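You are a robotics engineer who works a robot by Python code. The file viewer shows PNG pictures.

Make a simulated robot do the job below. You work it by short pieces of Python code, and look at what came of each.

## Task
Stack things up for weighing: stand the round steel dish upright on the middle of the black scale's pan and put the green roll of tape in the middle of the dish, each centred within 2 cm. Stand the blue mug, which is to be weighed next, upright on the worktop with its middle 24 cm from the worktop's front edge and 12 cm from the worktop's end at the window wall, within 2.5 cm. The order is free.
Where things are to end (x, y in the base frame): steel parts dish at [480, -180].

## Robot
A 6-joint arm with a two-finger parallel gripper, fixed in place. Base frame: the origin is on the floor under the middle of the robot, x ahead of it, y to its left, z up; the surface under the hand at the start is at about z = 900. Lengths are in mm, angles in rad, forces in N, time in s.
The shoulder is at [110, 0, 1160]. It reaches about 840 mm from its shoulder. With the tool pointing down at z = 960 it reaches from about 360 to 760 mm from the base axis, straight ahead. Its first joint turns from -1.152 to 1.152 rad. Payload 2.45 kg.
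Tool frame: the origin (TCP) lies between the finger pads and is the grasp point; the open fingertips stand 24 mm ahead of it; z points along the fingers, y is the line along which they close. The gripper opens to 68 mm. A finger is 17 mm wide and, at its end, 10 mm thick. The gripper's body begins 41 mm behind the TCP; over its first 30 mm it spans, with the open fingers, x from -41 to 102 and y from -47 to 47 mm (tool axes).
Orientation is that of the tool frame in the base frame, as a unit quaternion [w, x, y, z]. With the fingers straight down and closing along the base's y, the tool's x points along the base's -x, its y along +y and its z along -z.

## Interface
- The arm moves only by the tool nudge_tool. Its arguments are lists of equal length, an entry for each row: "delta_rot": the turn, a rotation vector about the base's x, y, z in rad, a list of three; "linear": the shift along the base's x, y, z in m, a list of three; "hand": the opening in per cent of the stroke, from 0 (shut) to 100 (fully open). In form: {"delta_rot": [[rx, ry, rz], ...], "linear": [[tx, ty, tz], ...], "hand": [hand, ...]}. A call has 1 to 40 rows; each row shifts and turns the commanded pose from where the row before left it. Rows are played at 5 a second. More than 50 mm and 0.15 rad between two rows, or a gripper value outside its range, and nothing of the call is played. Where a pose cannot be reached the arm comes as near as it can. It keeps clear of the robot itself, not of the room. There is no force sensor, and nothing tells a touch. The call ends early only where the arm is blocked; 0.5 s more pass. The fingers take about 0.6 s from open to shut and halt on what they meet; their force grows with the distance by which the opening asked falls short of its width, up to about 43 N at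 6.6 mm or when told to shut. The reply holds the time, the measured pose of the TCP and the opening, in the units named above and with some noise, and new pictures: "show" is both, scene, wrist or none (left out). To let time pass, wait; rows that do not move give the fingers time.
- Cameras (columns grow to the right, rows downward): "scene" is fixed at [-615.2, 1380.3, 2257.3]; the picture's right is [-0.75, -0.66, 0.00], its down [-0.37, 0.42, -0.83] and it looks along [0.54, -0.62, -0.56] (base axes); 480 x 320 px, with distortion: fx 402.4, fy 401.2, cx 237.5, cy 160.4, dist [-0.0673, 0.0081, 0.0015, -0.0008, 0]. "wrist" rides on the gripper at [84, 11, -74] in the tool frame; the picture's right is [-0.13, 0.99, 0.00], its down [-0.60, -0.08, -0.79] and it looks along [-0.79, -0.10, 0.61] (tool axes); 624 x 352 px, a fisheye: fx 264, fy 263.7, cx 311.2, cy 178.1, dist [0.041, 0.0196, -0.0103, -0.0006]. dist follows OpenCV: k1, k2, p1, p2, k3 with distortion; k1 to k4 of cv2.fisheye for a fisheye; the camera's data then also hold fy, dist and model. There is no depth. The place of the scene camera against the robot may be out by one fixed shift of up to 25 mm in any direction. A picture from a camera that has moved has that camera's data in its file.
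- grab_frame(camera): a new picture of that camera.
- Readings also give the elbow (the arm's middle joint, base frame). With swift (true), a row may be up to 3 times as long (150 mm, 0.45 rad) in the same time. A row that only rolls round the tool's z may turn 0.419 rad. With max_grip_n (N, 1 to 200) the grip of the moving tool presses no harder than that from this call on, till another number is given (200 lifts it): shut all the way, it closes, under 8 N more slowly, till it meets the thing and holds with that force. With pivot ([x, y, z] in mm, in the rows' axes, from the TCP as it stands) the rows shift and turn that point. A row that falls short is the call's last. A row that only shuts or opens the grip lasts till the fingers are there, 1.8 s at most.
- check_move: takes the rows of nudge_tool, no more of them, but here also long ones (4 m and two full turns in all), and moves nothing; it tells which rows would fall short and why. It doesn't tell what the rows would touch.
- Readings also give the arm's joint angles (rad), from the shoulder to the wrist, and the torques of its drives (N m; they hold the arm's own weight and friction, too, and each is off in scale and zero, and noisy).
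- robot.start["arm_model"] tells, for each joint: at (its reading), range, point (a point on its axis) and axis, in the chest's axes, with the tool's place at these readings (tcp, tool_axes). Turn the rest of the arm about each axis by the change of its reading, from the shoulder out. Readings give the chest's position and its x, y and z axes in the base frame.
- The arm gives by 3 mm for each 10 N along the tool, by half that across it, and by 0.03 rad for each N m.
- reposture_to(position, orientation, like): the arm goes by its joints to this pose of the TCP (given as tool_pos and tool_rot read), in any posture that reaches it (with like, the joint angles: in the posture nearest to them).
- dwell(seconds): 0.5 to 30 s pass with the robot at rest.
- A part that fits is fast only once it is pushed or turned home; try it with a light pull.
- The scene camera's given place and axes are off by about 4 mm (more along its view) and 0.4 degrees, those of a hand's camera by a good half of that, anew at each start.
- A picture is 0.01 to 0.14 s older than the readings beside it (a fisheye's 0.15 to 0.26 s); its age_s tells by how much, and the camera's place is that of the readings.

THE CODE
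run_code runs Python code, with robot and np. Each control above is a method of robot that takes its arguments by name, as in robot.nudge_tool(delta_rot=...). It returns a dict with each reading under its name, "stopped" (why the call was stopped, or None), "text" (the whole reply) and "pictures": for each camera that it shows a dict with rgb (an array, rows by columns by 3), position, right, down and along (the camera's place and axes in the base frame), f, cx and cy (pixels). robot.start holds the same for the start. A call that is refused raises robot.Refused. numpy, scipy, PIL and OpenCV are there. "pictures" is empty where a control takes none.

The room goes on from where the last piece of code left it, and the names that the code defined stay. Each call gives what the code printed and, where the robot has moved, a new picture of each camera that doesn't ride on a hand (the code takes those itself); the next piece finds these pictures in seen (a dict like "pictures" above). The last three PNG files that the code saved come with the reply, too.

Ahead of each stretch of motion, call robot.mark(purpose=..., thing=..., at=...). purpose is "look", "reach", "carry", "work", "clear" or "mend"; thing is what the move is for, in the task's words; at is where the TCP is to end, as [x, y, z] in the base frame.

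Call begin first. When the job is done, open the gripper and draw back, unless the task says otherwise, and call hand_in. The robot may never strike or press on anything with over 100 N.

Request:
begin()

```text
The code runs in /workdir/runs/start0.
time: 0.0
tool_pos: [433.0, 49.7, 1148.9]
tool_rot: [-0.001, 0.0, 1.0, -0.001]
grip_width: 68.1
joint angles: [-0.152, -0.033, 0.0, 2.147, 0.0, 1.028, 0.152]
joint torques: [-0.7, -5.27, 0.49, -4.5, 0.05, 0.07, 0.0]
elbow: [126.7, 2.9, 1478.9]
chest position: [110.0, -0.2, 1159.5]
chest axes: [[1.0, 0.0, 0.0], [0.0, 1.0, 0.0], [0.0, 0.0, 1.0]]
at 0 s; pictures: scene
```

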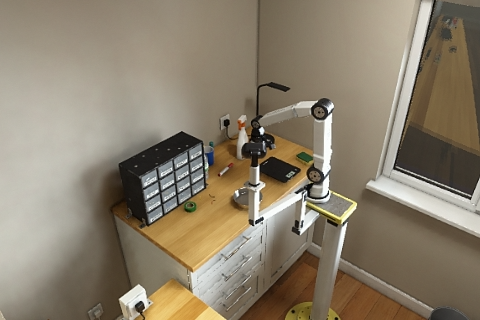

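```python
import numpy as np, cv2, json
from PIL import Image
s=robot.start
for k,v in s.items():
    if k!='pictures': print(k, v)
for k,v in s['pictures'].items():
    print(k,{a:b for a,b in v.items() if a!='rgb'})
sc=robot.grab_frame(camera='scene')
w=robot.grab_frame(camera='wrist')
print(w['text'])
W0=w['pictures']['wrist']; S0=sc['pictures']['scene']
print({a:b for a,b in W0.items() if a!='rgb'})
Image.fromarray(S0['rgb']).resize((1440,960),Image.LANCZOS).save('s0.png')
Image.fromarray(W0['rgb']).resize((1248,704),Image.LANCZOS).save('w0.png')
```

```text
stopped None
text time: 0.0
tool_pos: [433.0, 49.7, 1148.9]
tool_rot: [-0.001, 0.0, 1.0, -0.001]
grip_width: 68.1
joint angles: [-0.152, -0.033, 0.0, 2.147, 0.0, 1.028, 0.152]
joint torques: [-0.7, -5.27, 0.49, -4.5, 0.05, 0.07, 0.0]
elbow: [126.7, 2.9, 1478.9]
chest position: [110.0, -0.2, 1159.5]
chest axes: [[1.0, 0.0, 0.0], [0.0, 1.0, 0.0], [0.0, 0.0, 1.0]]
time 0.0
tool_pos [433.0, 49.7, 1148.9]
tool_rot [-0.001, 0.0, 1.0, -0.001]
grip_width 68.1
joint angles [-0.152, -0.033, 0.0, 2.147, 0.0, 1.028, 0.152]
joint torques [-0.7, -5.27, 0.49, -4.5, 0.05, 0.07, 0.0]
elbow [126.7, 2.9, 1478.9]
chest position [110.0, -0.2, 1159.5]
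chest axes [[1.0, 0.0, 0.0], [0.0, 1.0, 0.0], [0.0, 0.0, 1.0]]
arm_model {'at': [-0.15219, -0.03264, 0.0, 2.14641, 0.00017, 1.02835, 0.15184], 'range': [[-1.11701, 1.11701], [-0.31416, 2.70526], [0.0, 0.0], [0.03491, 2.56563], [-2.86234, 2.86234], [-2.00713, 2.00713], [-3.00197, 3.00197]], 'point': [[0.0, 0.0, -118.0], [0.0, 0.0, 0.0], [-3.1, -0.5, 95.0], [18.1, 2.8, 317.6], [125.7, 19.3, 285.4], [323.2, 49.6, 164.8], [323.1, 49.6, 98.8]], 'axis': [[0.0, 0.0, -1.0], [-0.1517, 0.9884, 0.0], [0.0, 0.0, 0.0], [-0.1517, 0.9884, 0.0], [0.8462, 0.1298, -0.5167], [-0.1516, 0.9884, 0.0001], [-0.0005, 0.0, -1.0]], 'slides': [False, False, False, False, False, False, False], 'tcp': [323.1, 49.6, -12.2], 'tool_axes': [[-1.0, -0.0004, 0.0005], [-0.0004, 1.0, 0.0], [-0.0005, 0.0, -1.0]]}
scene {'position': array([-615.2, 1380.3, 2257.3]), 'right': array([-0.754 , -0.6568,  0.    ]), 'down': array([-0.3676,  0.422 , -0.8287]), 'along': array([ 0.5443, -0.6249, -0.5597]), 'f': 402.4, 'cx': 237.5, 'cy': 160.4, 'fy': 401.2, 'dist': array([-0.0673,  0.0081,  0.0015, -0.0008,  0.    ]), 'model': 'radial', 'age_s': 0.02}
wrist {'position': array([ 350.1,   60.4, 1221.5]), 'right': array([ 0.1286,  0.9917, -0.0014]), 'down': array([ 0.6042, -0.0773,  0.7932]), 'along': array([ 0.7865, -0.1029, -0.609 ]), 'f': 264.0, 'cx': 311.2, 'cy': 178.1, 'fy': 263.7, 'dist': array([ 0.041 ,  0.0196, -0.0103, -0.0006]), 'model': 'fisheye', 'age_s': 0.169}
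taken
{'position': array([ 350.1,   60.4, 1221.5]), 'right': array([ 0.1286,  0.9917, -0.0014]), 'down': array([ 0.6042, -0.0773,  0.7932]), 'along': array([ 0.7865, -0.1029, -0.609 ]), 'f': 264.0, 'cx': 311.2, 'cy': 178.1, 'fy': 263.7, 'dist': array([ 0.041 ,  0.0196, -0.0103, -0.0006]), 'model': 'fisheye', 'age_s': 0.169}
at 0 s; pictures: s0.png, w0.png
```

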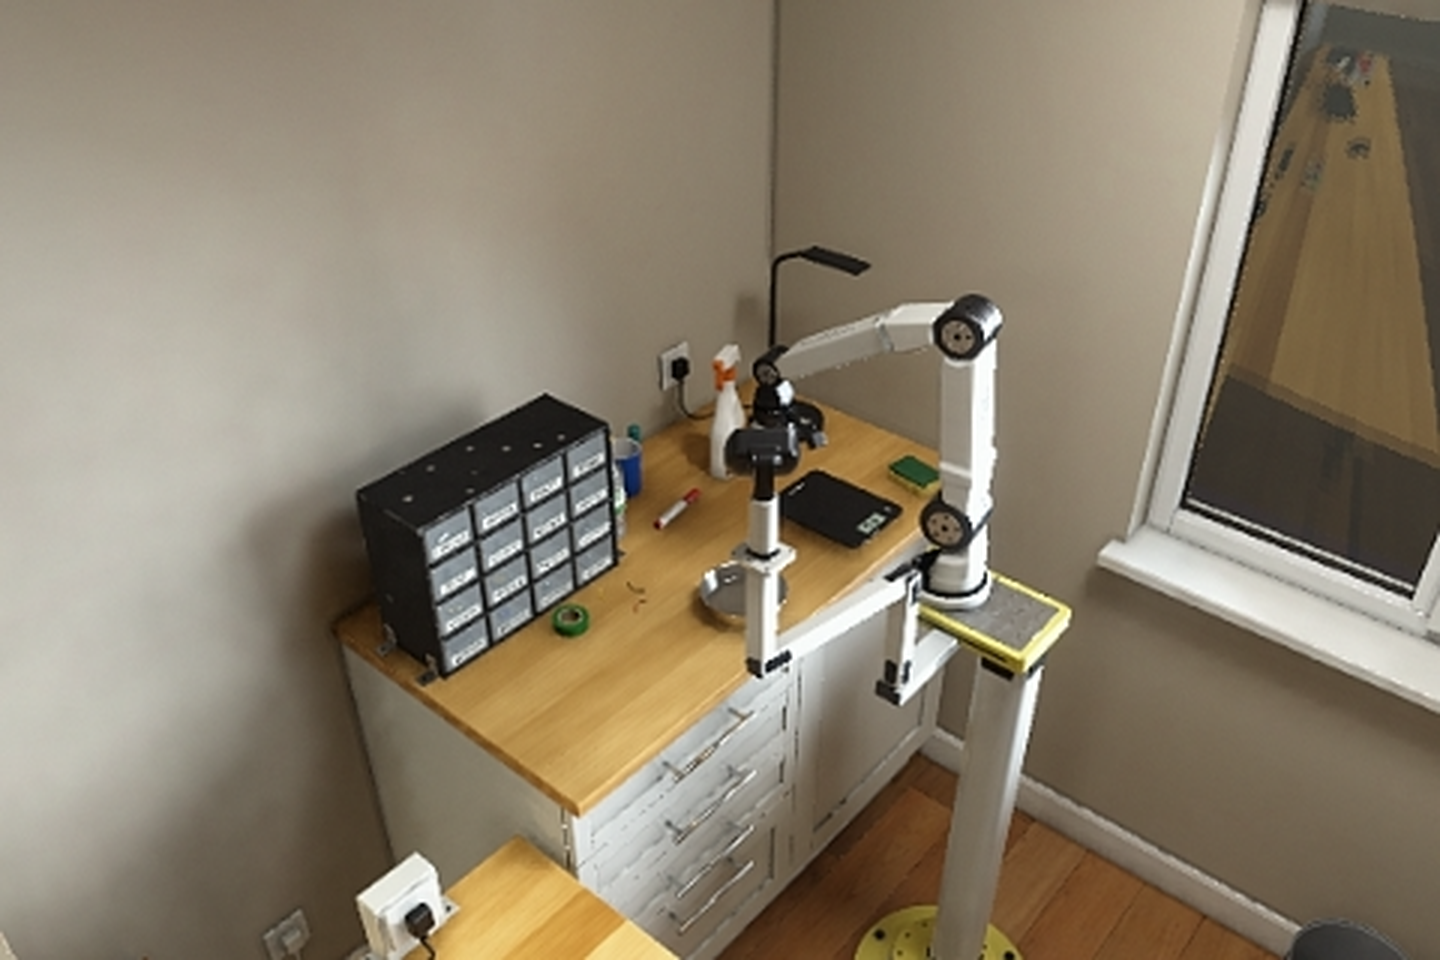

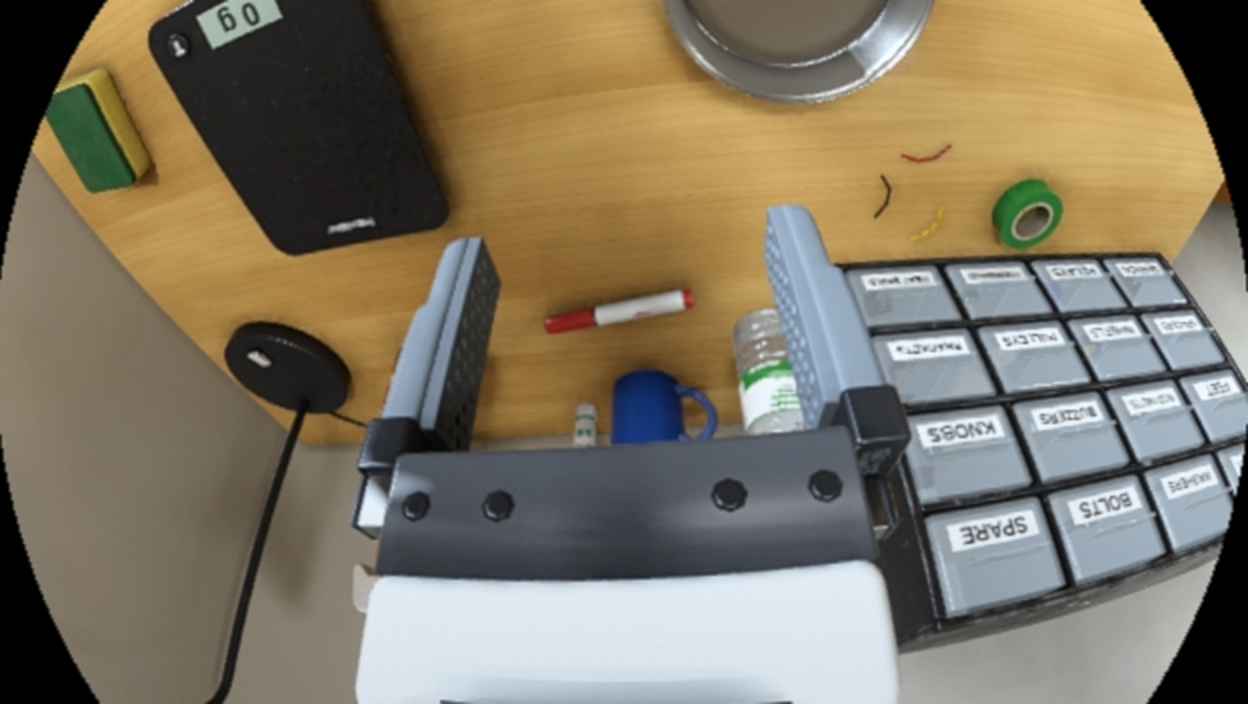

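```python
from scipy.spatial.transform import Rotation as Rot
def Kof(c): return np.array([[c['f'],0,c['cx']],[0,c['fy'],c['cy']],[0,0,1.]])
def Rof(c): return np.array([c['right'],c['down'],c['along']]).T
def ray(c,uv):
    uv=np.array(uv,float).reshape(-1,1,2)
    if c['model']=='fisheye':
        p=uv.reshape(-1,2); x=(p[:,0]-c['cx'])/c['f']; y=(p[:,1]-c['cy'])/c['fy']
        td=np.hypot(x,y); th=td.copy(); k=c['dist']
        for i in range(20):
            f=th*(1+k[0]*th**2+k[1]*th**4+k[2]*th**6+k[3]*th**8)-td
            df=1+3*k[0]*th**2+5*k[1]*th**4+7*k[2]*th**6+9*k[3]*th**8
            th-=f/df
        s=np.sin(th)/np.maximum(td,1e-9)
        d=np.c_[x*s,y*s,np.cos(th)]
    else:
        n=cv2.undistortPoints(uv,Kof(c),np.array(c['dist'])).reshape(-1,2)
        d=np.c_[n,np.ones(len(n))]; d/=np.linalg.norm(d,axis=1)[:,None]
    return d@Rof(c).T
def hit(c,uv,z):
    d=ray(c,uv); p=np.array(c['position'])
    t=(z-p[2])/d[:,2]
    return p+d*t[:,None]
def proj(c,P):
    P=np.array(P,float).reshape(-1,3)
    q=(P-np.array(c['position']))@Rof(c)
    if c['model']=='fisheye':
        r=np.hypot(q[:,0],q[:,1]); th=np.arctan2(r,q[:,2]); k=c['dist']
        td=th*(1+k[0]*th**2+k[1]*th**4+k[2]*th**6+k[3]*th**8)
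        s=td/np.maximum(r,1e-9)
        return np.c_[c['cx']+c['f']*q[:,0]*s,c['cy']+c['fy']*q[:,1]*s]
    o,_=cv2.projectPoints(q,np.zeros(3),np.zeros(3),Kof(c),np.array(c['dist']))
    return o.reshape(-1,2)
def tri(obs):
    A=np.zeros((3,3));b=np.zeros(3)
    for c,uv in obs:
        d=ray(c,uv)[0];M=np.eye(3)-np.outer(d,d);A+=M;b+=M@np.array(c['position'])
    P=np.linalg.solve(A,b)
    return P,[float(np.linalg.norm(np.cross(P-np.array(c['position']),ray(c,uv)[0]))) for c,uv in obs]
def ortho(c,z,xr,yr,sc=2,grid=50,name=None):
    # picture up = +x, left = +y
    xs=np.arange(xr[1],xr[0],-1/sc); ys=np.arange(yr[1],yr[0],-1/sc)
    Y,X=np.meshgrid(ys,xs)
    P=np.c_[X.ravel(),Y.ravel(),np.full(X.size,z)]
    uv=proj(c,P).astype(np.float32).reshape(X.shape+(2,))
    im=cv2.remap(c['rgb'],uv[...,0],uv[...,1],cv2.INTER_CUBIC)
    if grid:
        ov=im.copy()
        for x in np.arange(np.ceil(xr[0]/grid)*grid,xr[1],grid):
            r=int((xr[1]-x)*sc); cv2.line(ov,(0,r),(im.shape[1],r),(0,255,255),1); cv2.putText(im,str(int(x)),(2,r-2),0,0.45,(255,255,0),1);cv2.putText(ov,str(int(x)),(2,r-2),0,0.45,(255,255,0),1)
        for y in np.arange(np.ceil(yr[0]/grid)*grid,yr[1],grid):
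            q=int((yr[1]-y)*sc); cv2.line(ov,(q,0),(q,im.shape[0]),(0,255,255),1); cv2.putText(im,str(int(y)),(q+2,12),0,0.45,(255,255,0),1);cv2.putText(ov,str(int(y)),(q+2,12),0,0.45,(255,255,0),1)
        im=cv2.addWeighted(im,0.7,ov,0.3,0)
    if name: Image.fromarray(im).save(name)
    return im
def crop(c,box,sc,name,pts=None):
    im=Image.fromarray(c['rgb']).crop(box); im=np.array(im.resize((im.width*sc,im.height*sc),Image.BICUBIC))
    if pts is not None:
        for p in pts: cv2.circle(im,(int((p[0]+.5-box[0])*sc),int((p[1]+.5-box[1])*sc)),2,(255,0,255),-1)
    Image.fromarray(im).save(name)
def avg(cam,n=8):
    fs=[robot.grab_frame(camera=cam)['pictures'][cam] for i in range(n)]
    c=dict(fs[-1]); c['rgb']=np.mean([f['rgb'].astype(float) for f in fs],0).round().astype(np.uint8)
    for k in ['position','right','down','along']: c[k]=np.mean([f[k] for f in fs],0)
    return c
S0=avg('scene');W0=avg('wrist')
ortho(S0,900,(150,950),(-600,650),1.1,name='a.png')
ortho(W0,900,(150,950),(-600,650),1.1,name='b.png')
crop(S0,(180,70,340,240),7,'c.png')
```

```text
at 0 s; pictures: a.png, b.png, c.png
```

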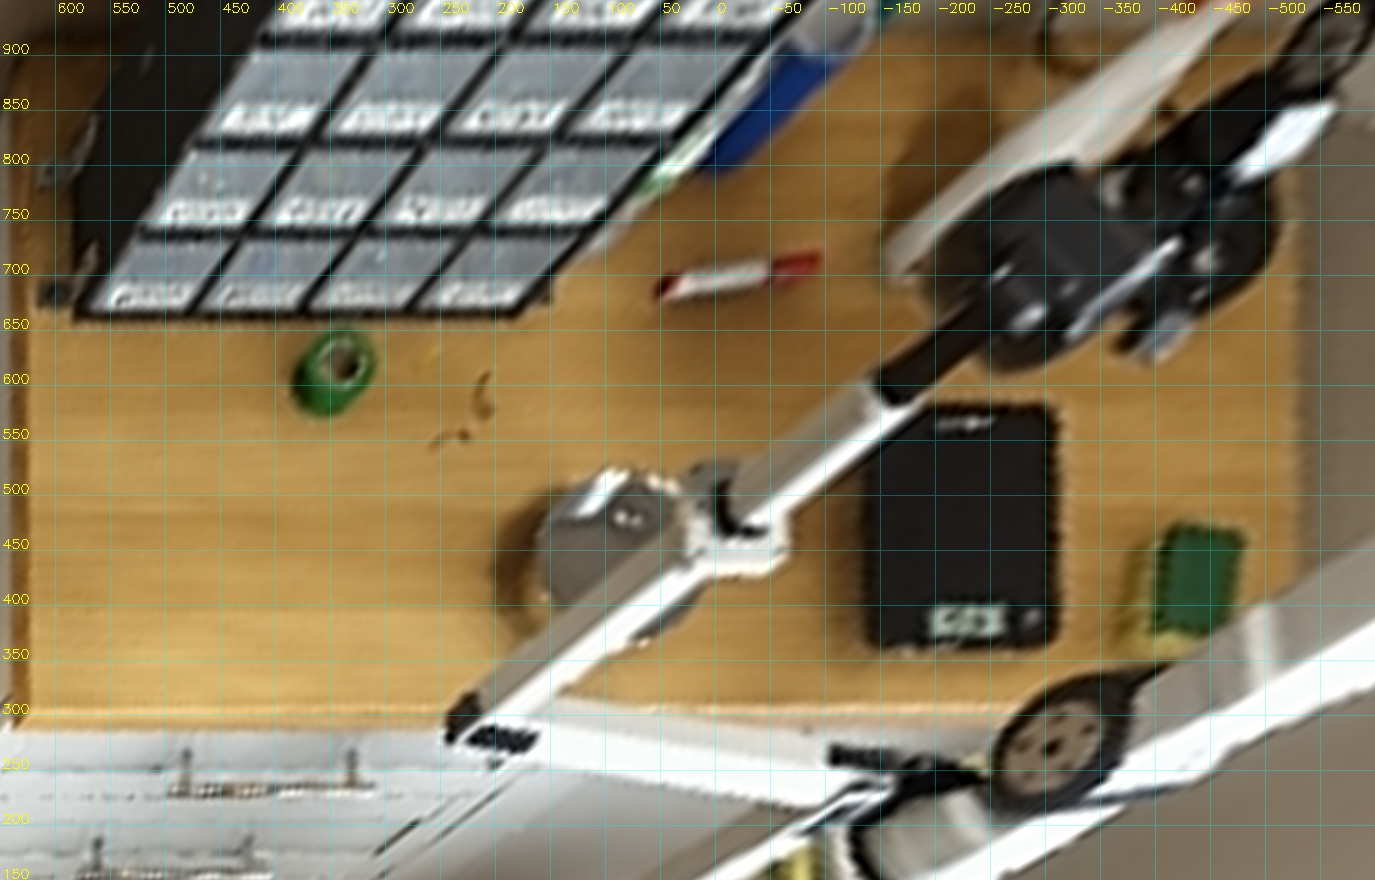

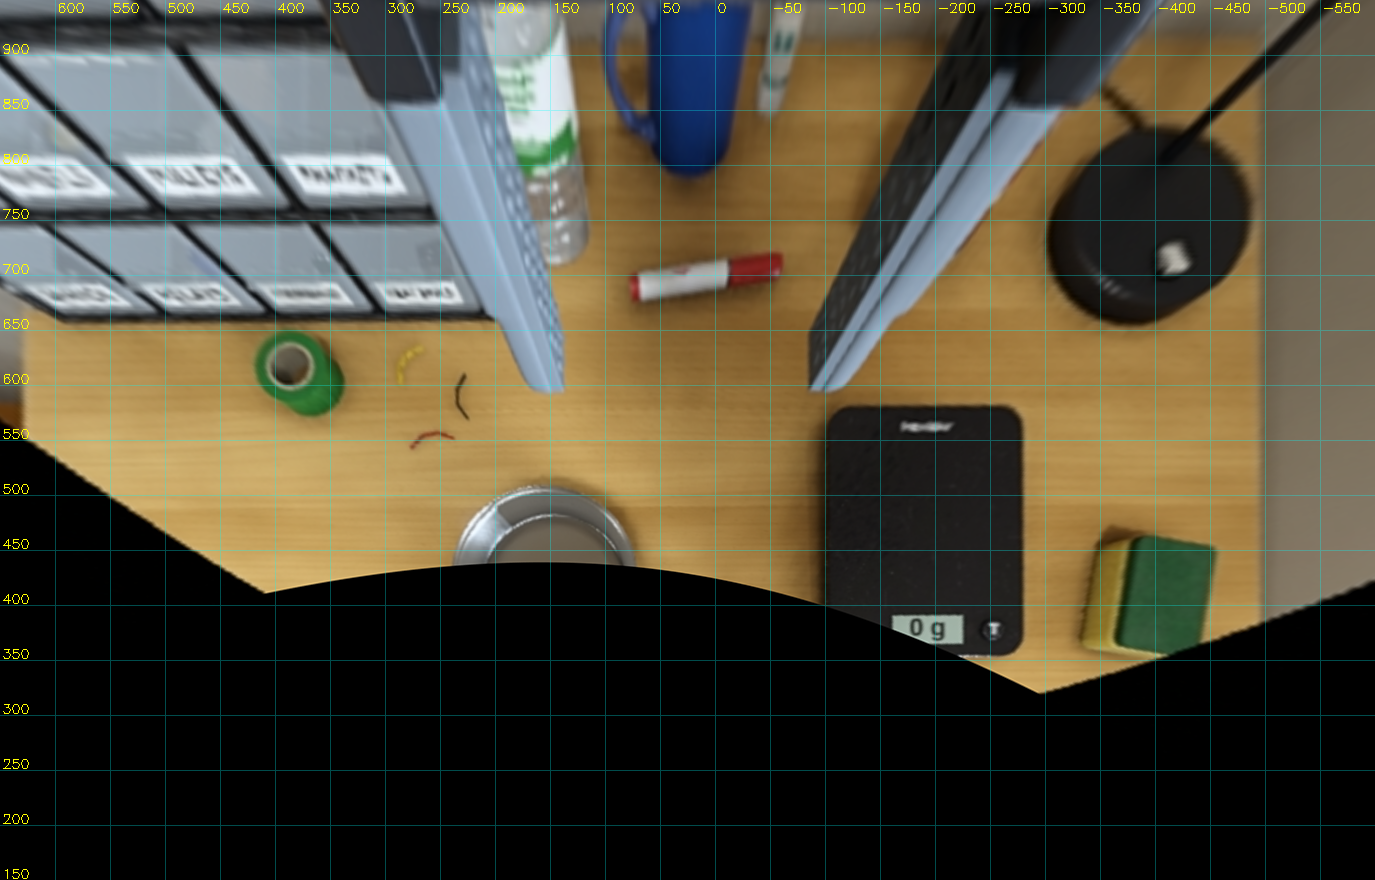

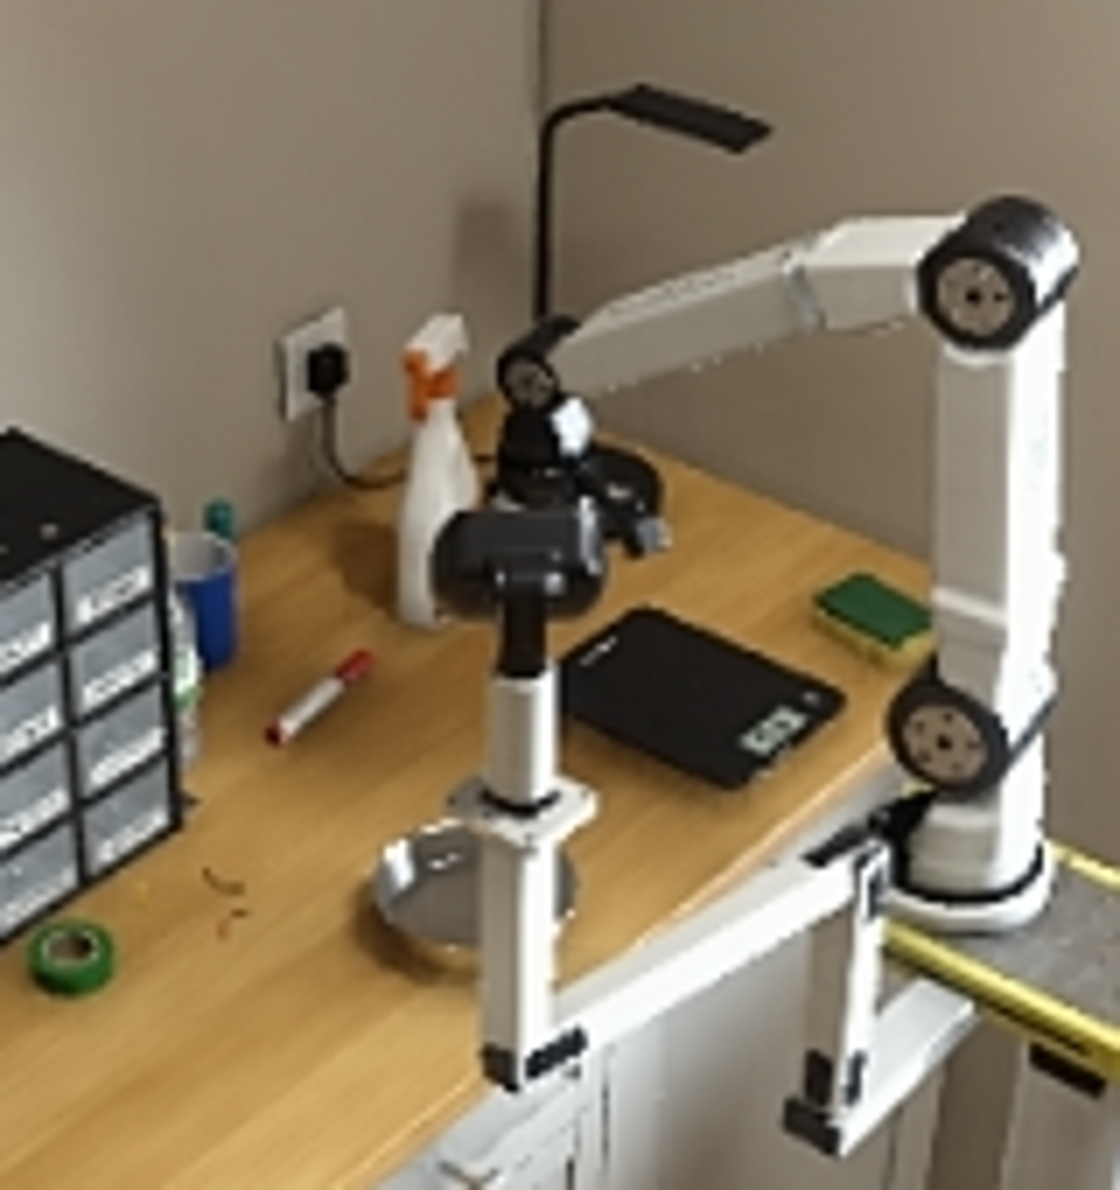

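```python
crop(W0,(315,0,485,70),8,'a.png')
crop(S0,(222,175,277,220),22,'b.png')
crop(W0,(265,140,420,235),8,'c.png')
```

```text
at 0 s; pictures: a.png, b.png, c.png
```

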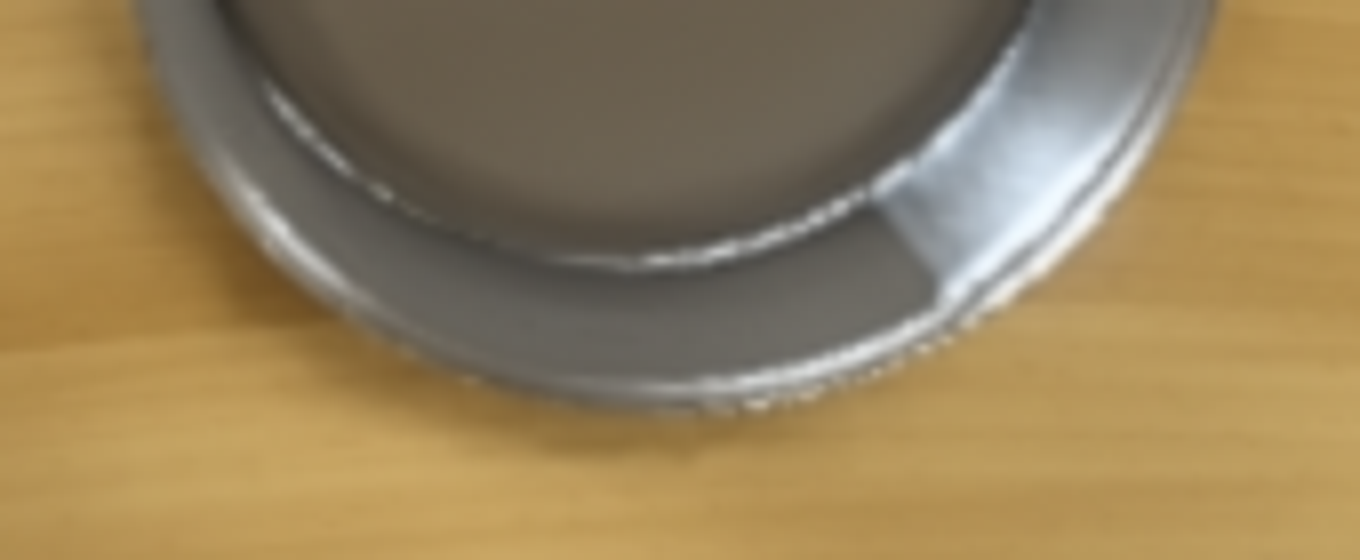

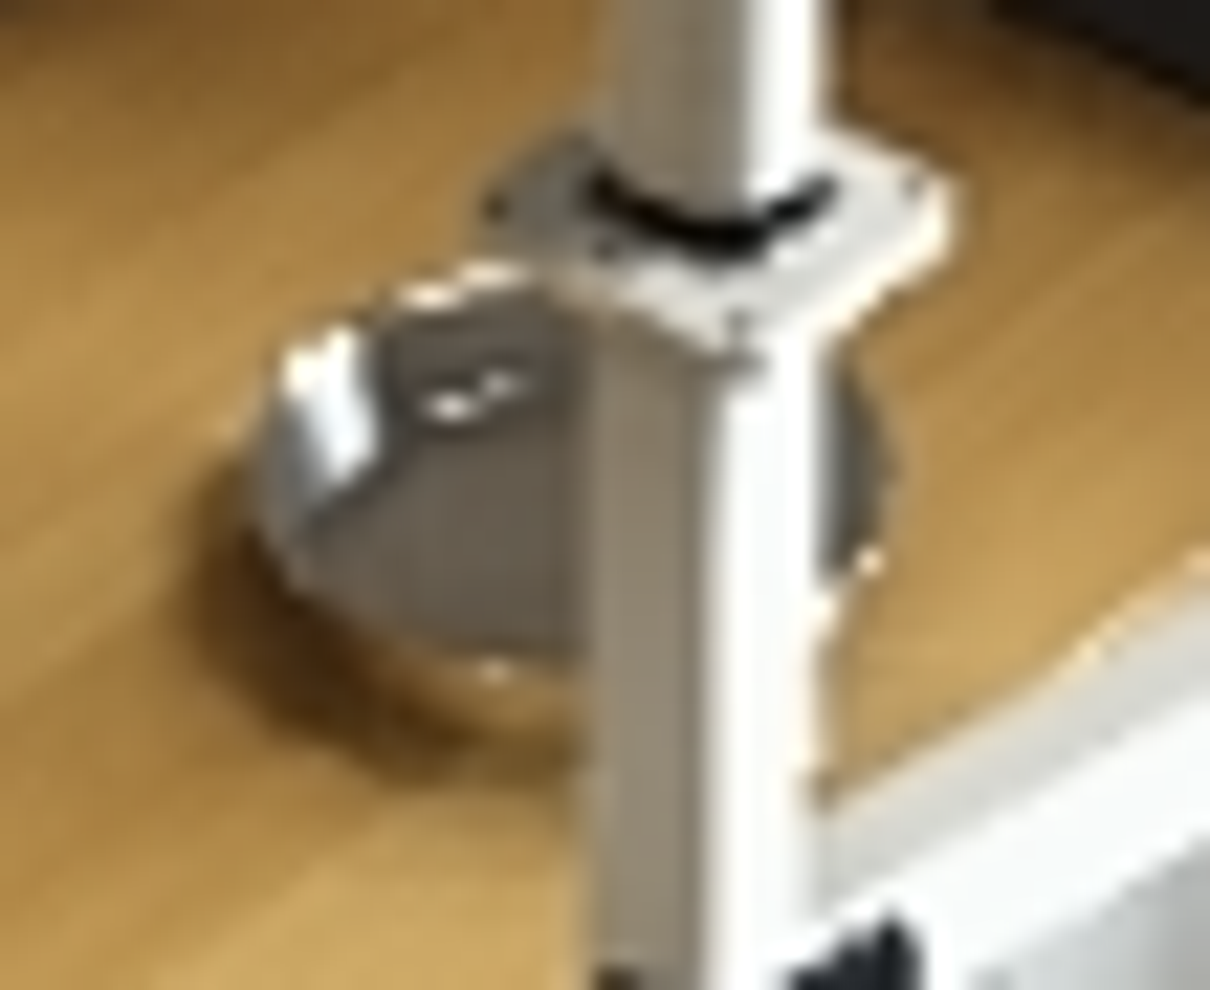

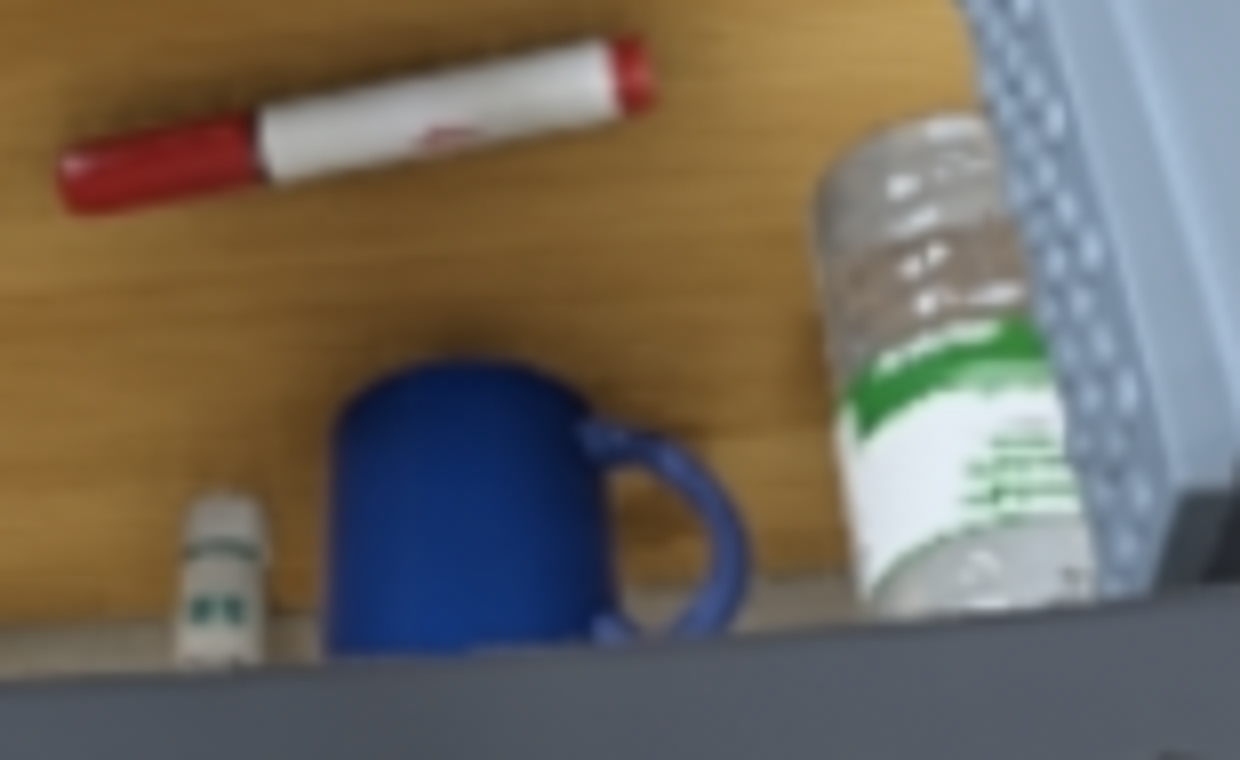

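```python
crop(S0,(175,180,225,220),22,'a.png')
crop(W0,(420,55,545,135),10,'b.png')
crop(S0,(250,140,320,190),18,'c.png')
from scipy.optimize import least_squares
def cp(pts,box,sc): return np.array(pts,float)/sc+np.array(box[:2])-0.5
def circfit(P):
    A=np.c_[2*P[:,:2],np.ones(len(P))]; b=(P[:,:2]**2).sum(1); s=np.linalg.lstsq(A,b,rcond=None)[0]
    r=np.sqrt(s[2]+s[0]**2+s[1]**2); return np.round([s[0],s[1],r,np.std(np.hypot(P[:,0]-s[0],P[:,1]-s[1])-r)],1)
rimW=cp([(137,10),(165,110),(225,205),(320,305),(470,383),(680,415),(850,385),(1000,310),(1110,215),(1185,100),(1220,10)],(315,0),8)
botW=cp([(218,5),(270,92),(345,168),(440,222),(620,264),(760,243),(880,190),(975,105),(1030,15)],(315,0),8)
rimS=cp([(245,470),(285,355),(430,285),(500,265),(870,390),(900,470),(872,562),(495,672),(380,645),(290,580)],(222,175),22)
for z in [900,915,920,925,930,935,940]:
    print(z,circfit(hit(W0,rimW,z)),circfit(hit(S0,rimS,z)))
print(circfit(hit(W0,botW,902)))
```

```text
900 [4.248e+02 1.559e+02 8.500e+01 4.000e-01] [443.6  84.4  80.2   1. ]
915 [4.213e+02 1.515e+02 8.110e+01 4.000e-01] [431.9  98.7  79.3   1. ]
920 [4.201e+02 1.500e+02 7.970e+01 3.000e-01] [428.  103.5  79.    1. ]
925 [4.190e+02 1.485e+02 7.840e+01 3.000e-01] [424.1 108.3  78.7   1. ]
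930 [4.178e+02 1.470e+02 7.710e+01 3.000e-01] [420.2 113.1  78.4   1. ]
935 [4.166e+02 1.455e+02 7.580e+01 3.000e-01] [416.3 117.8  78.1   1. ]
940 [4.155e+02 1.440e+02 7.450e+01 3.000e-01] [412.4 122.6  77.8   1. ]
[4.159e+02 1.464e+02 6.550e+01 3.000e-01]
at 0 s; pictures: a.png, b.png, c.png
```

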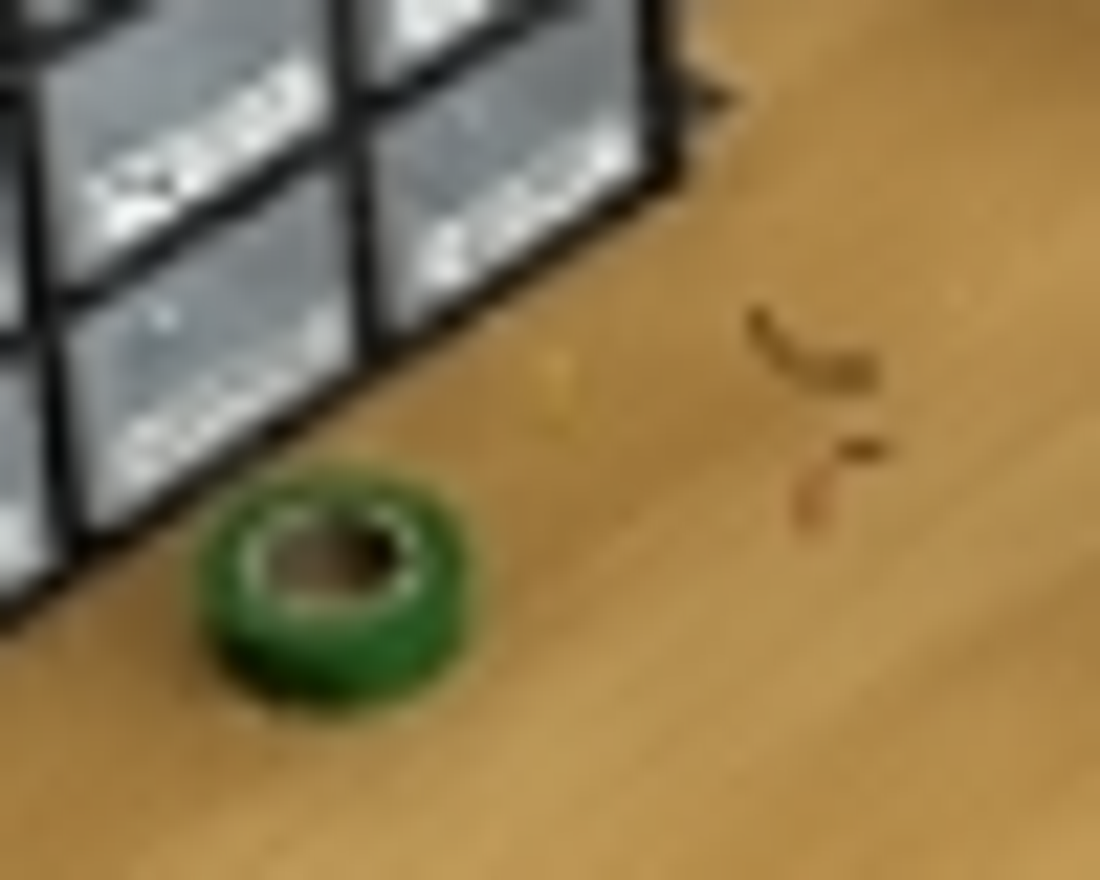

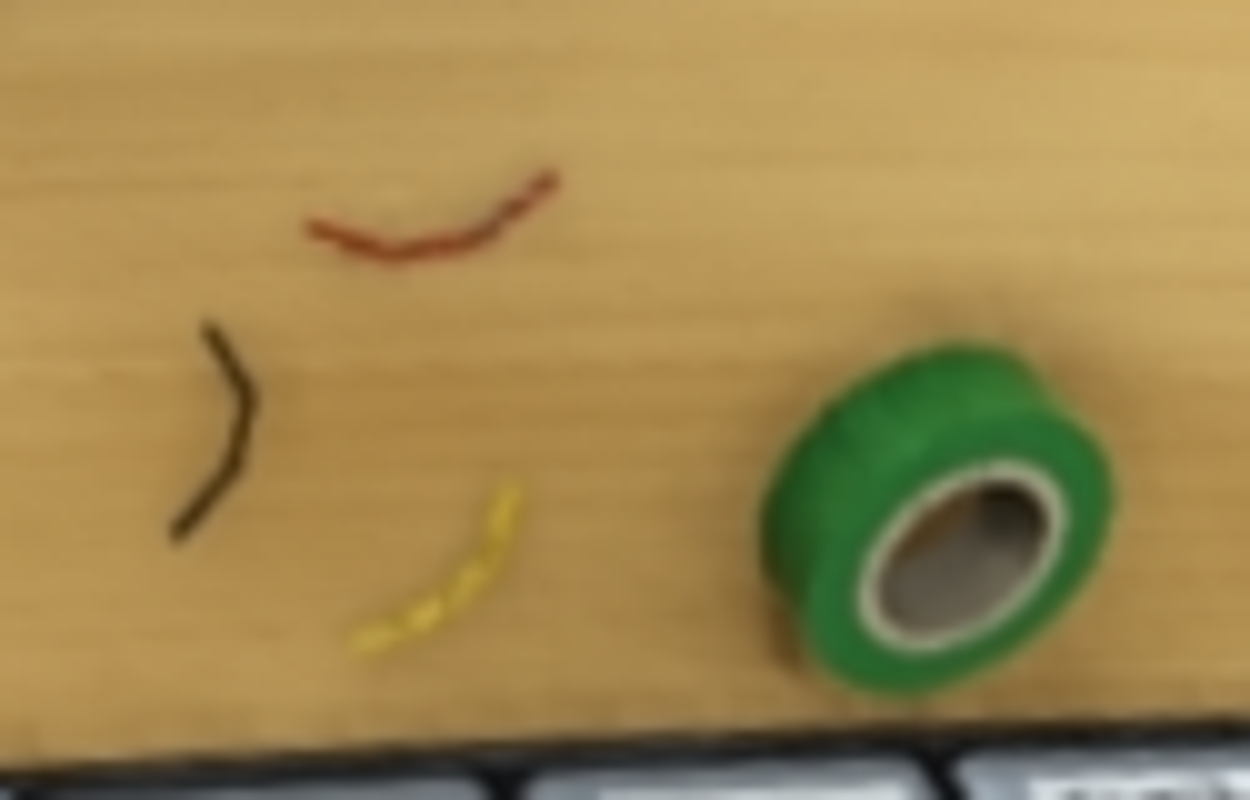

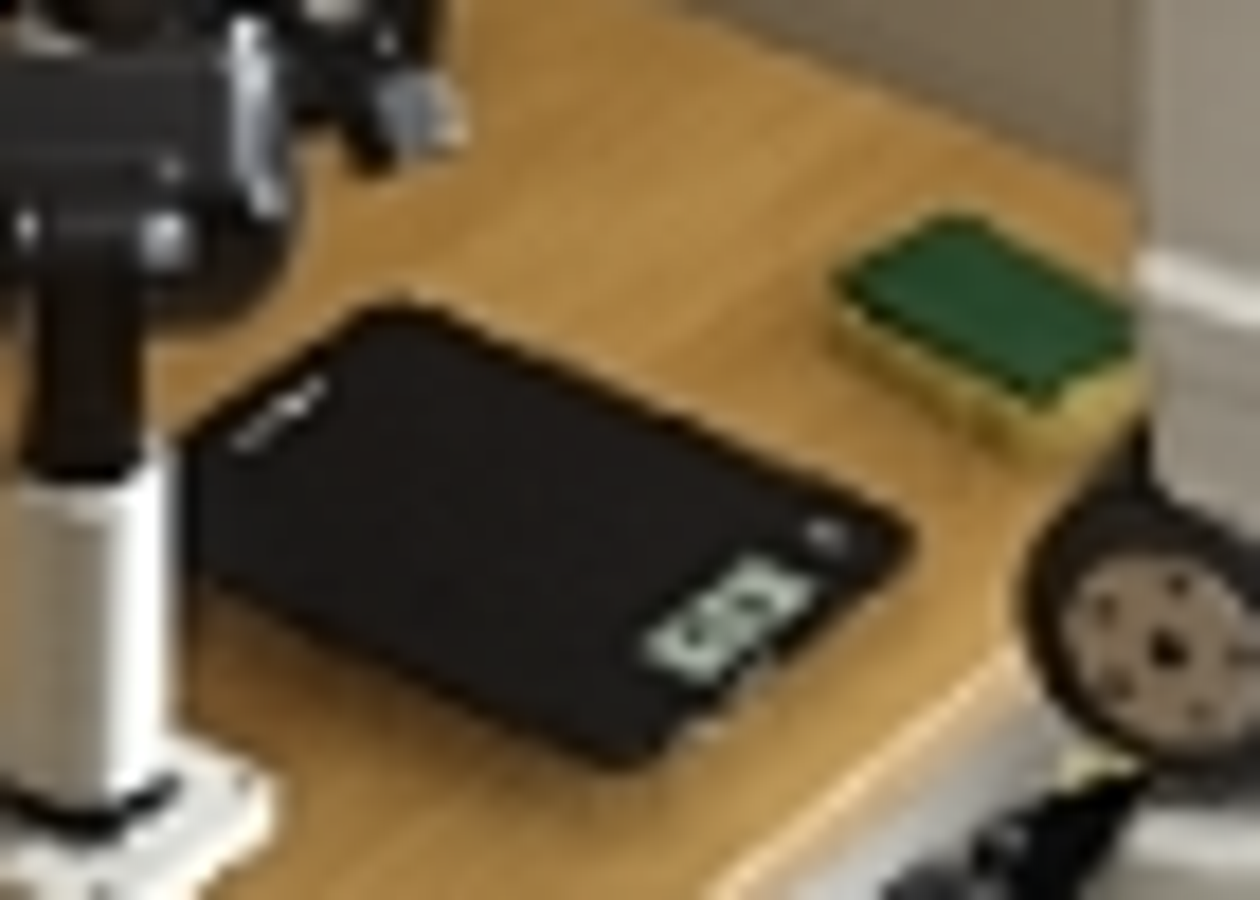

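```python
from scipy.spatial.transform import Slerp
from scipy.interpolate import CubicSpline, PchipInterpolator
R0=Rot.from_matrix(np.diag([-1.,1,-1]))
def RR(yaw=0,pitch=0,roll=0):
    # pitch>0: fingers point forward (+x); roll>0: fingers point to +y ; yaw about base z
    return Rot.from_euler('z',yaw,degrees=True)*Rot.from_euler('x',roll,degrees=True)*Rot.from_euler('y',-pitch,degrees=True)*R0
cmd={'p':np.array([433.3,49.6,1148.0]),'R':R0,'h':100.}
def plan(wps,v=38,w=0.11,start=None,nmin=3):
    st=start or cmd
    P=[st['p']]+[np.array(a[0],float) for a in wps]; Rs=[st['R']]; H=[st['h']]
    for a in wps:
        Rs.append(a[1] if a[1] is not None else Rs[-1]); H.append(a[2] if a[2] is not None else H[-1])
    seg=[max(np.linalg.norm(P[i+1]-P[i])/v,(Rs[i+1]*Rs[i].inv()).magnitude()/w,1e-3) for i in range(len(wps))]
    T=np.r_[0,np.cumsum(seg)]
    fp=PchipInterpolator(T,np.array(P)) if len(wps)>1 else (lambda t: P[0]+np.outer(t/T[-1],P[1]-P[0]))
    rv=np.array([(r*Rs[0].inv()).as_rotvec() for r in Rs])
    fr=PchipInterpolator(T,rv)
    n=max(nmin,int(np.ceil(T[-1]))+2)
    while True:
        sp=np.minimum(1,np.minimum(np.arange(1,n+1),np.arange(n,0,-1))/2.6)
        t=np.cumsum(sp)/sp.sum()*T[-1]; t[-1]=T[-1]
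        pp=np.vstack([P[0],fp(t)]); rr=[Rs[0]]+[Rot.from_rotvec(x)*Rs[0] for x in fr(t)]
        lin=np.diff(pp,axis=0); dr=np.array([(rr[i+1]*rr[i].inv()).as_rotvec() for i in range(n)])
        if np.linalg.norm(lin,axis=1).max()<49 and np.linalg.norm(dr,axis=1).max()<0.145: break
        n+=1
    hh=np.interp(t,T,H)
    return dict(delta_rot=dr.tolist(),linear=(lin/1000).tolist(),hand=[float(x) for x in hh]),dict(p=pp[-1],R=rr[-1],h=float(hh[-1])),pp,rr
def qR(q): return Rot.from_quat([q[1],q[2],q[3],q[0]])
def rep(r):
    e=(qR(r['tool_rot'])*cmd['R'].inv()).as_rotvec()
    print('t',r['time'],'stopped',r['stopped'],'pos',r['tool_pos'],'cmd',cmd['p'].round(1),'roterr',e.round(3),'grip',r['grip_width'])
    print('  q',r['joint angles'],'tau',r['joint torques'])
def go(wps,v=38,w=0.11,nmin=3,**kw):
    global last
    rows,end,_,_=plan(wps,v,w,nmin=nmin)
    last=robot.nudge_tool(**rows,**kw); cmd.update(end); rep(last)
    if last['stopped']: print(last['text'])
    return last
def grip(h,n=1,**kw):
    global last
    last=robot.nudge_tool(delta_rot=[[0,0,0]]*n,linear=[[0,0,0]]*n,hand=[h]*n,**kw); cmd['h']=h; rep(last); return last
def chk(wps,start=None,**k):
    rows,end,_,_=plan(wps,start=start,**k); print(len(rows['hand']),robot.check_move(**rows)['text']); return end
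Rd=RR(roll=16)
pre=np.array([417,72,936])-Rd.apply([0,0,1])*85
print(pre,Rd.apply([0,0,1]))
chk([(pre,Rd,45)])
robot.mark(purpose='reach',thing='round steel dish',at=[417,72,936])
go([(pre,Rd,45)])
W1=avg('wrist',4)
Image.fromarray(W1['rgb']).resize((1248,704),Image.LANCZOS).save('a.png')
ortho(W1,900,(300,950),(-600,650),1.1,name='b.png')
```

```text
[ 417.           48.57082476 1017.70724415] [ 0.          0.27563736 -0.9612617 ]
6 every row is in reach
t 1.6 stopped None pos [417.0, 49.2, 1017.7] cmd [ 417.    48.6 1017.7] roterr [-0.  0.  0.] grip 31.1
  q [-0.002, 0.229, 0.0, 2.349, 0.489, 0.623, -0.407] tau [-0.27, -5.89, 0.48, -3.24, 0.16, 0.08, -0.01]
at 2 s; pictures: scene, a.png, b.png
```

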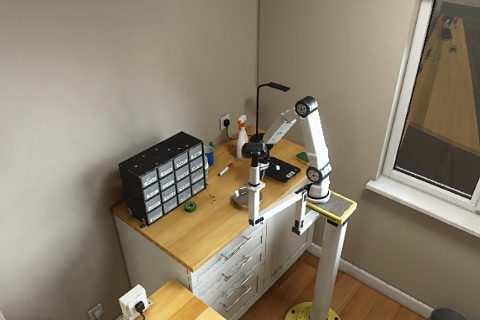

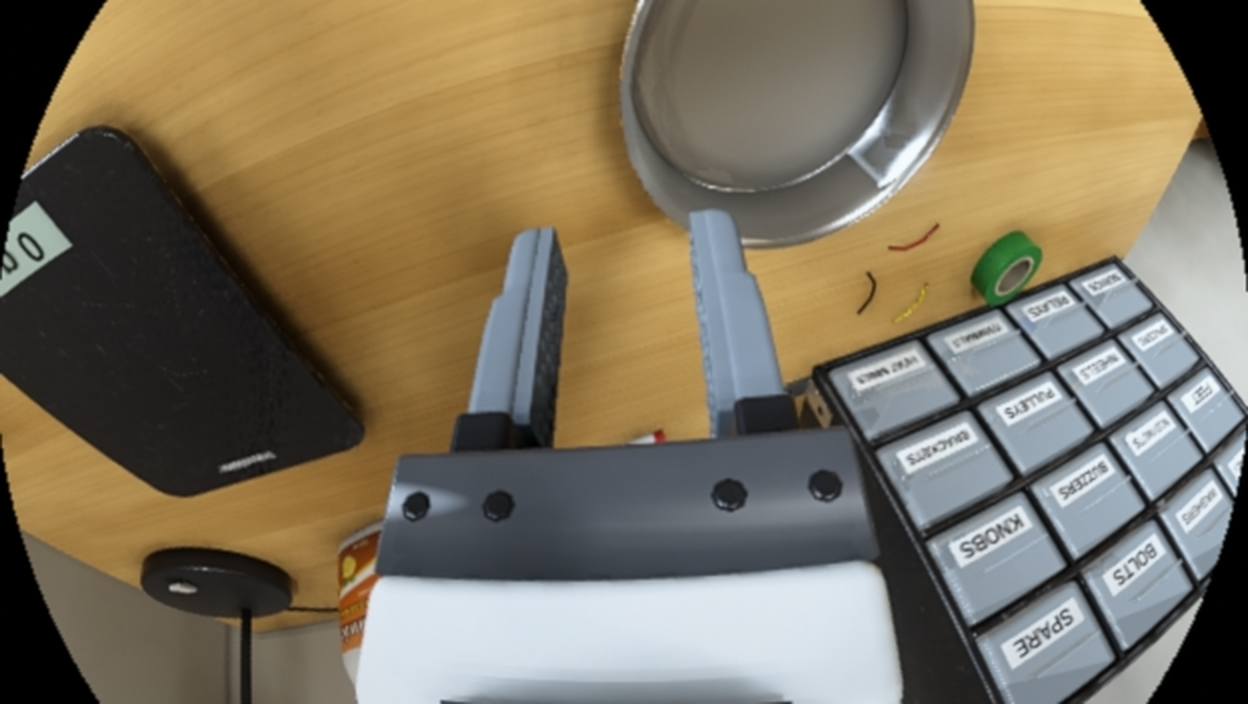

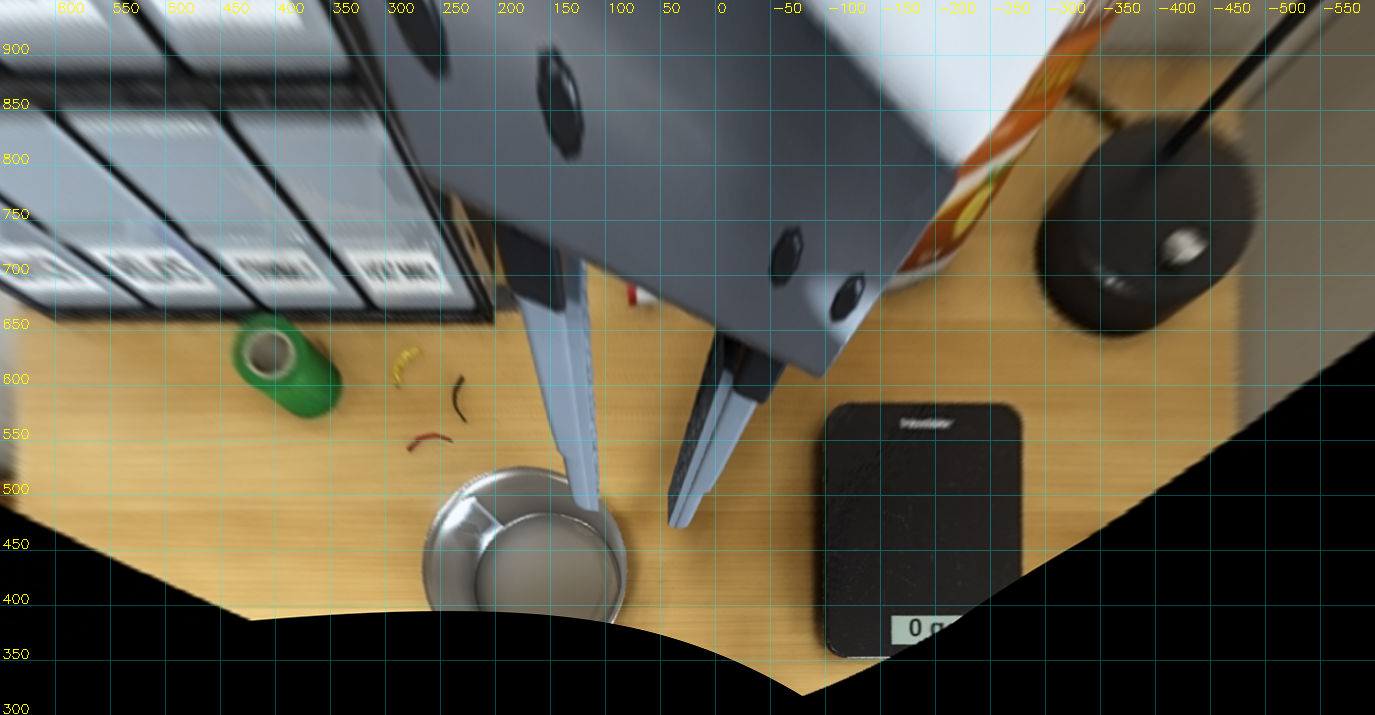

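```python
S1=avg('scene',6)
crop(W1,(400,100,570,200),8,'a.png')
crop(W1,(0,50,200,330),5,'b.png')
crop(W0,(10,0,240,240),5,'c.png')
```

```text
at 2 s; pictures: a.png, b.png, c.png
```

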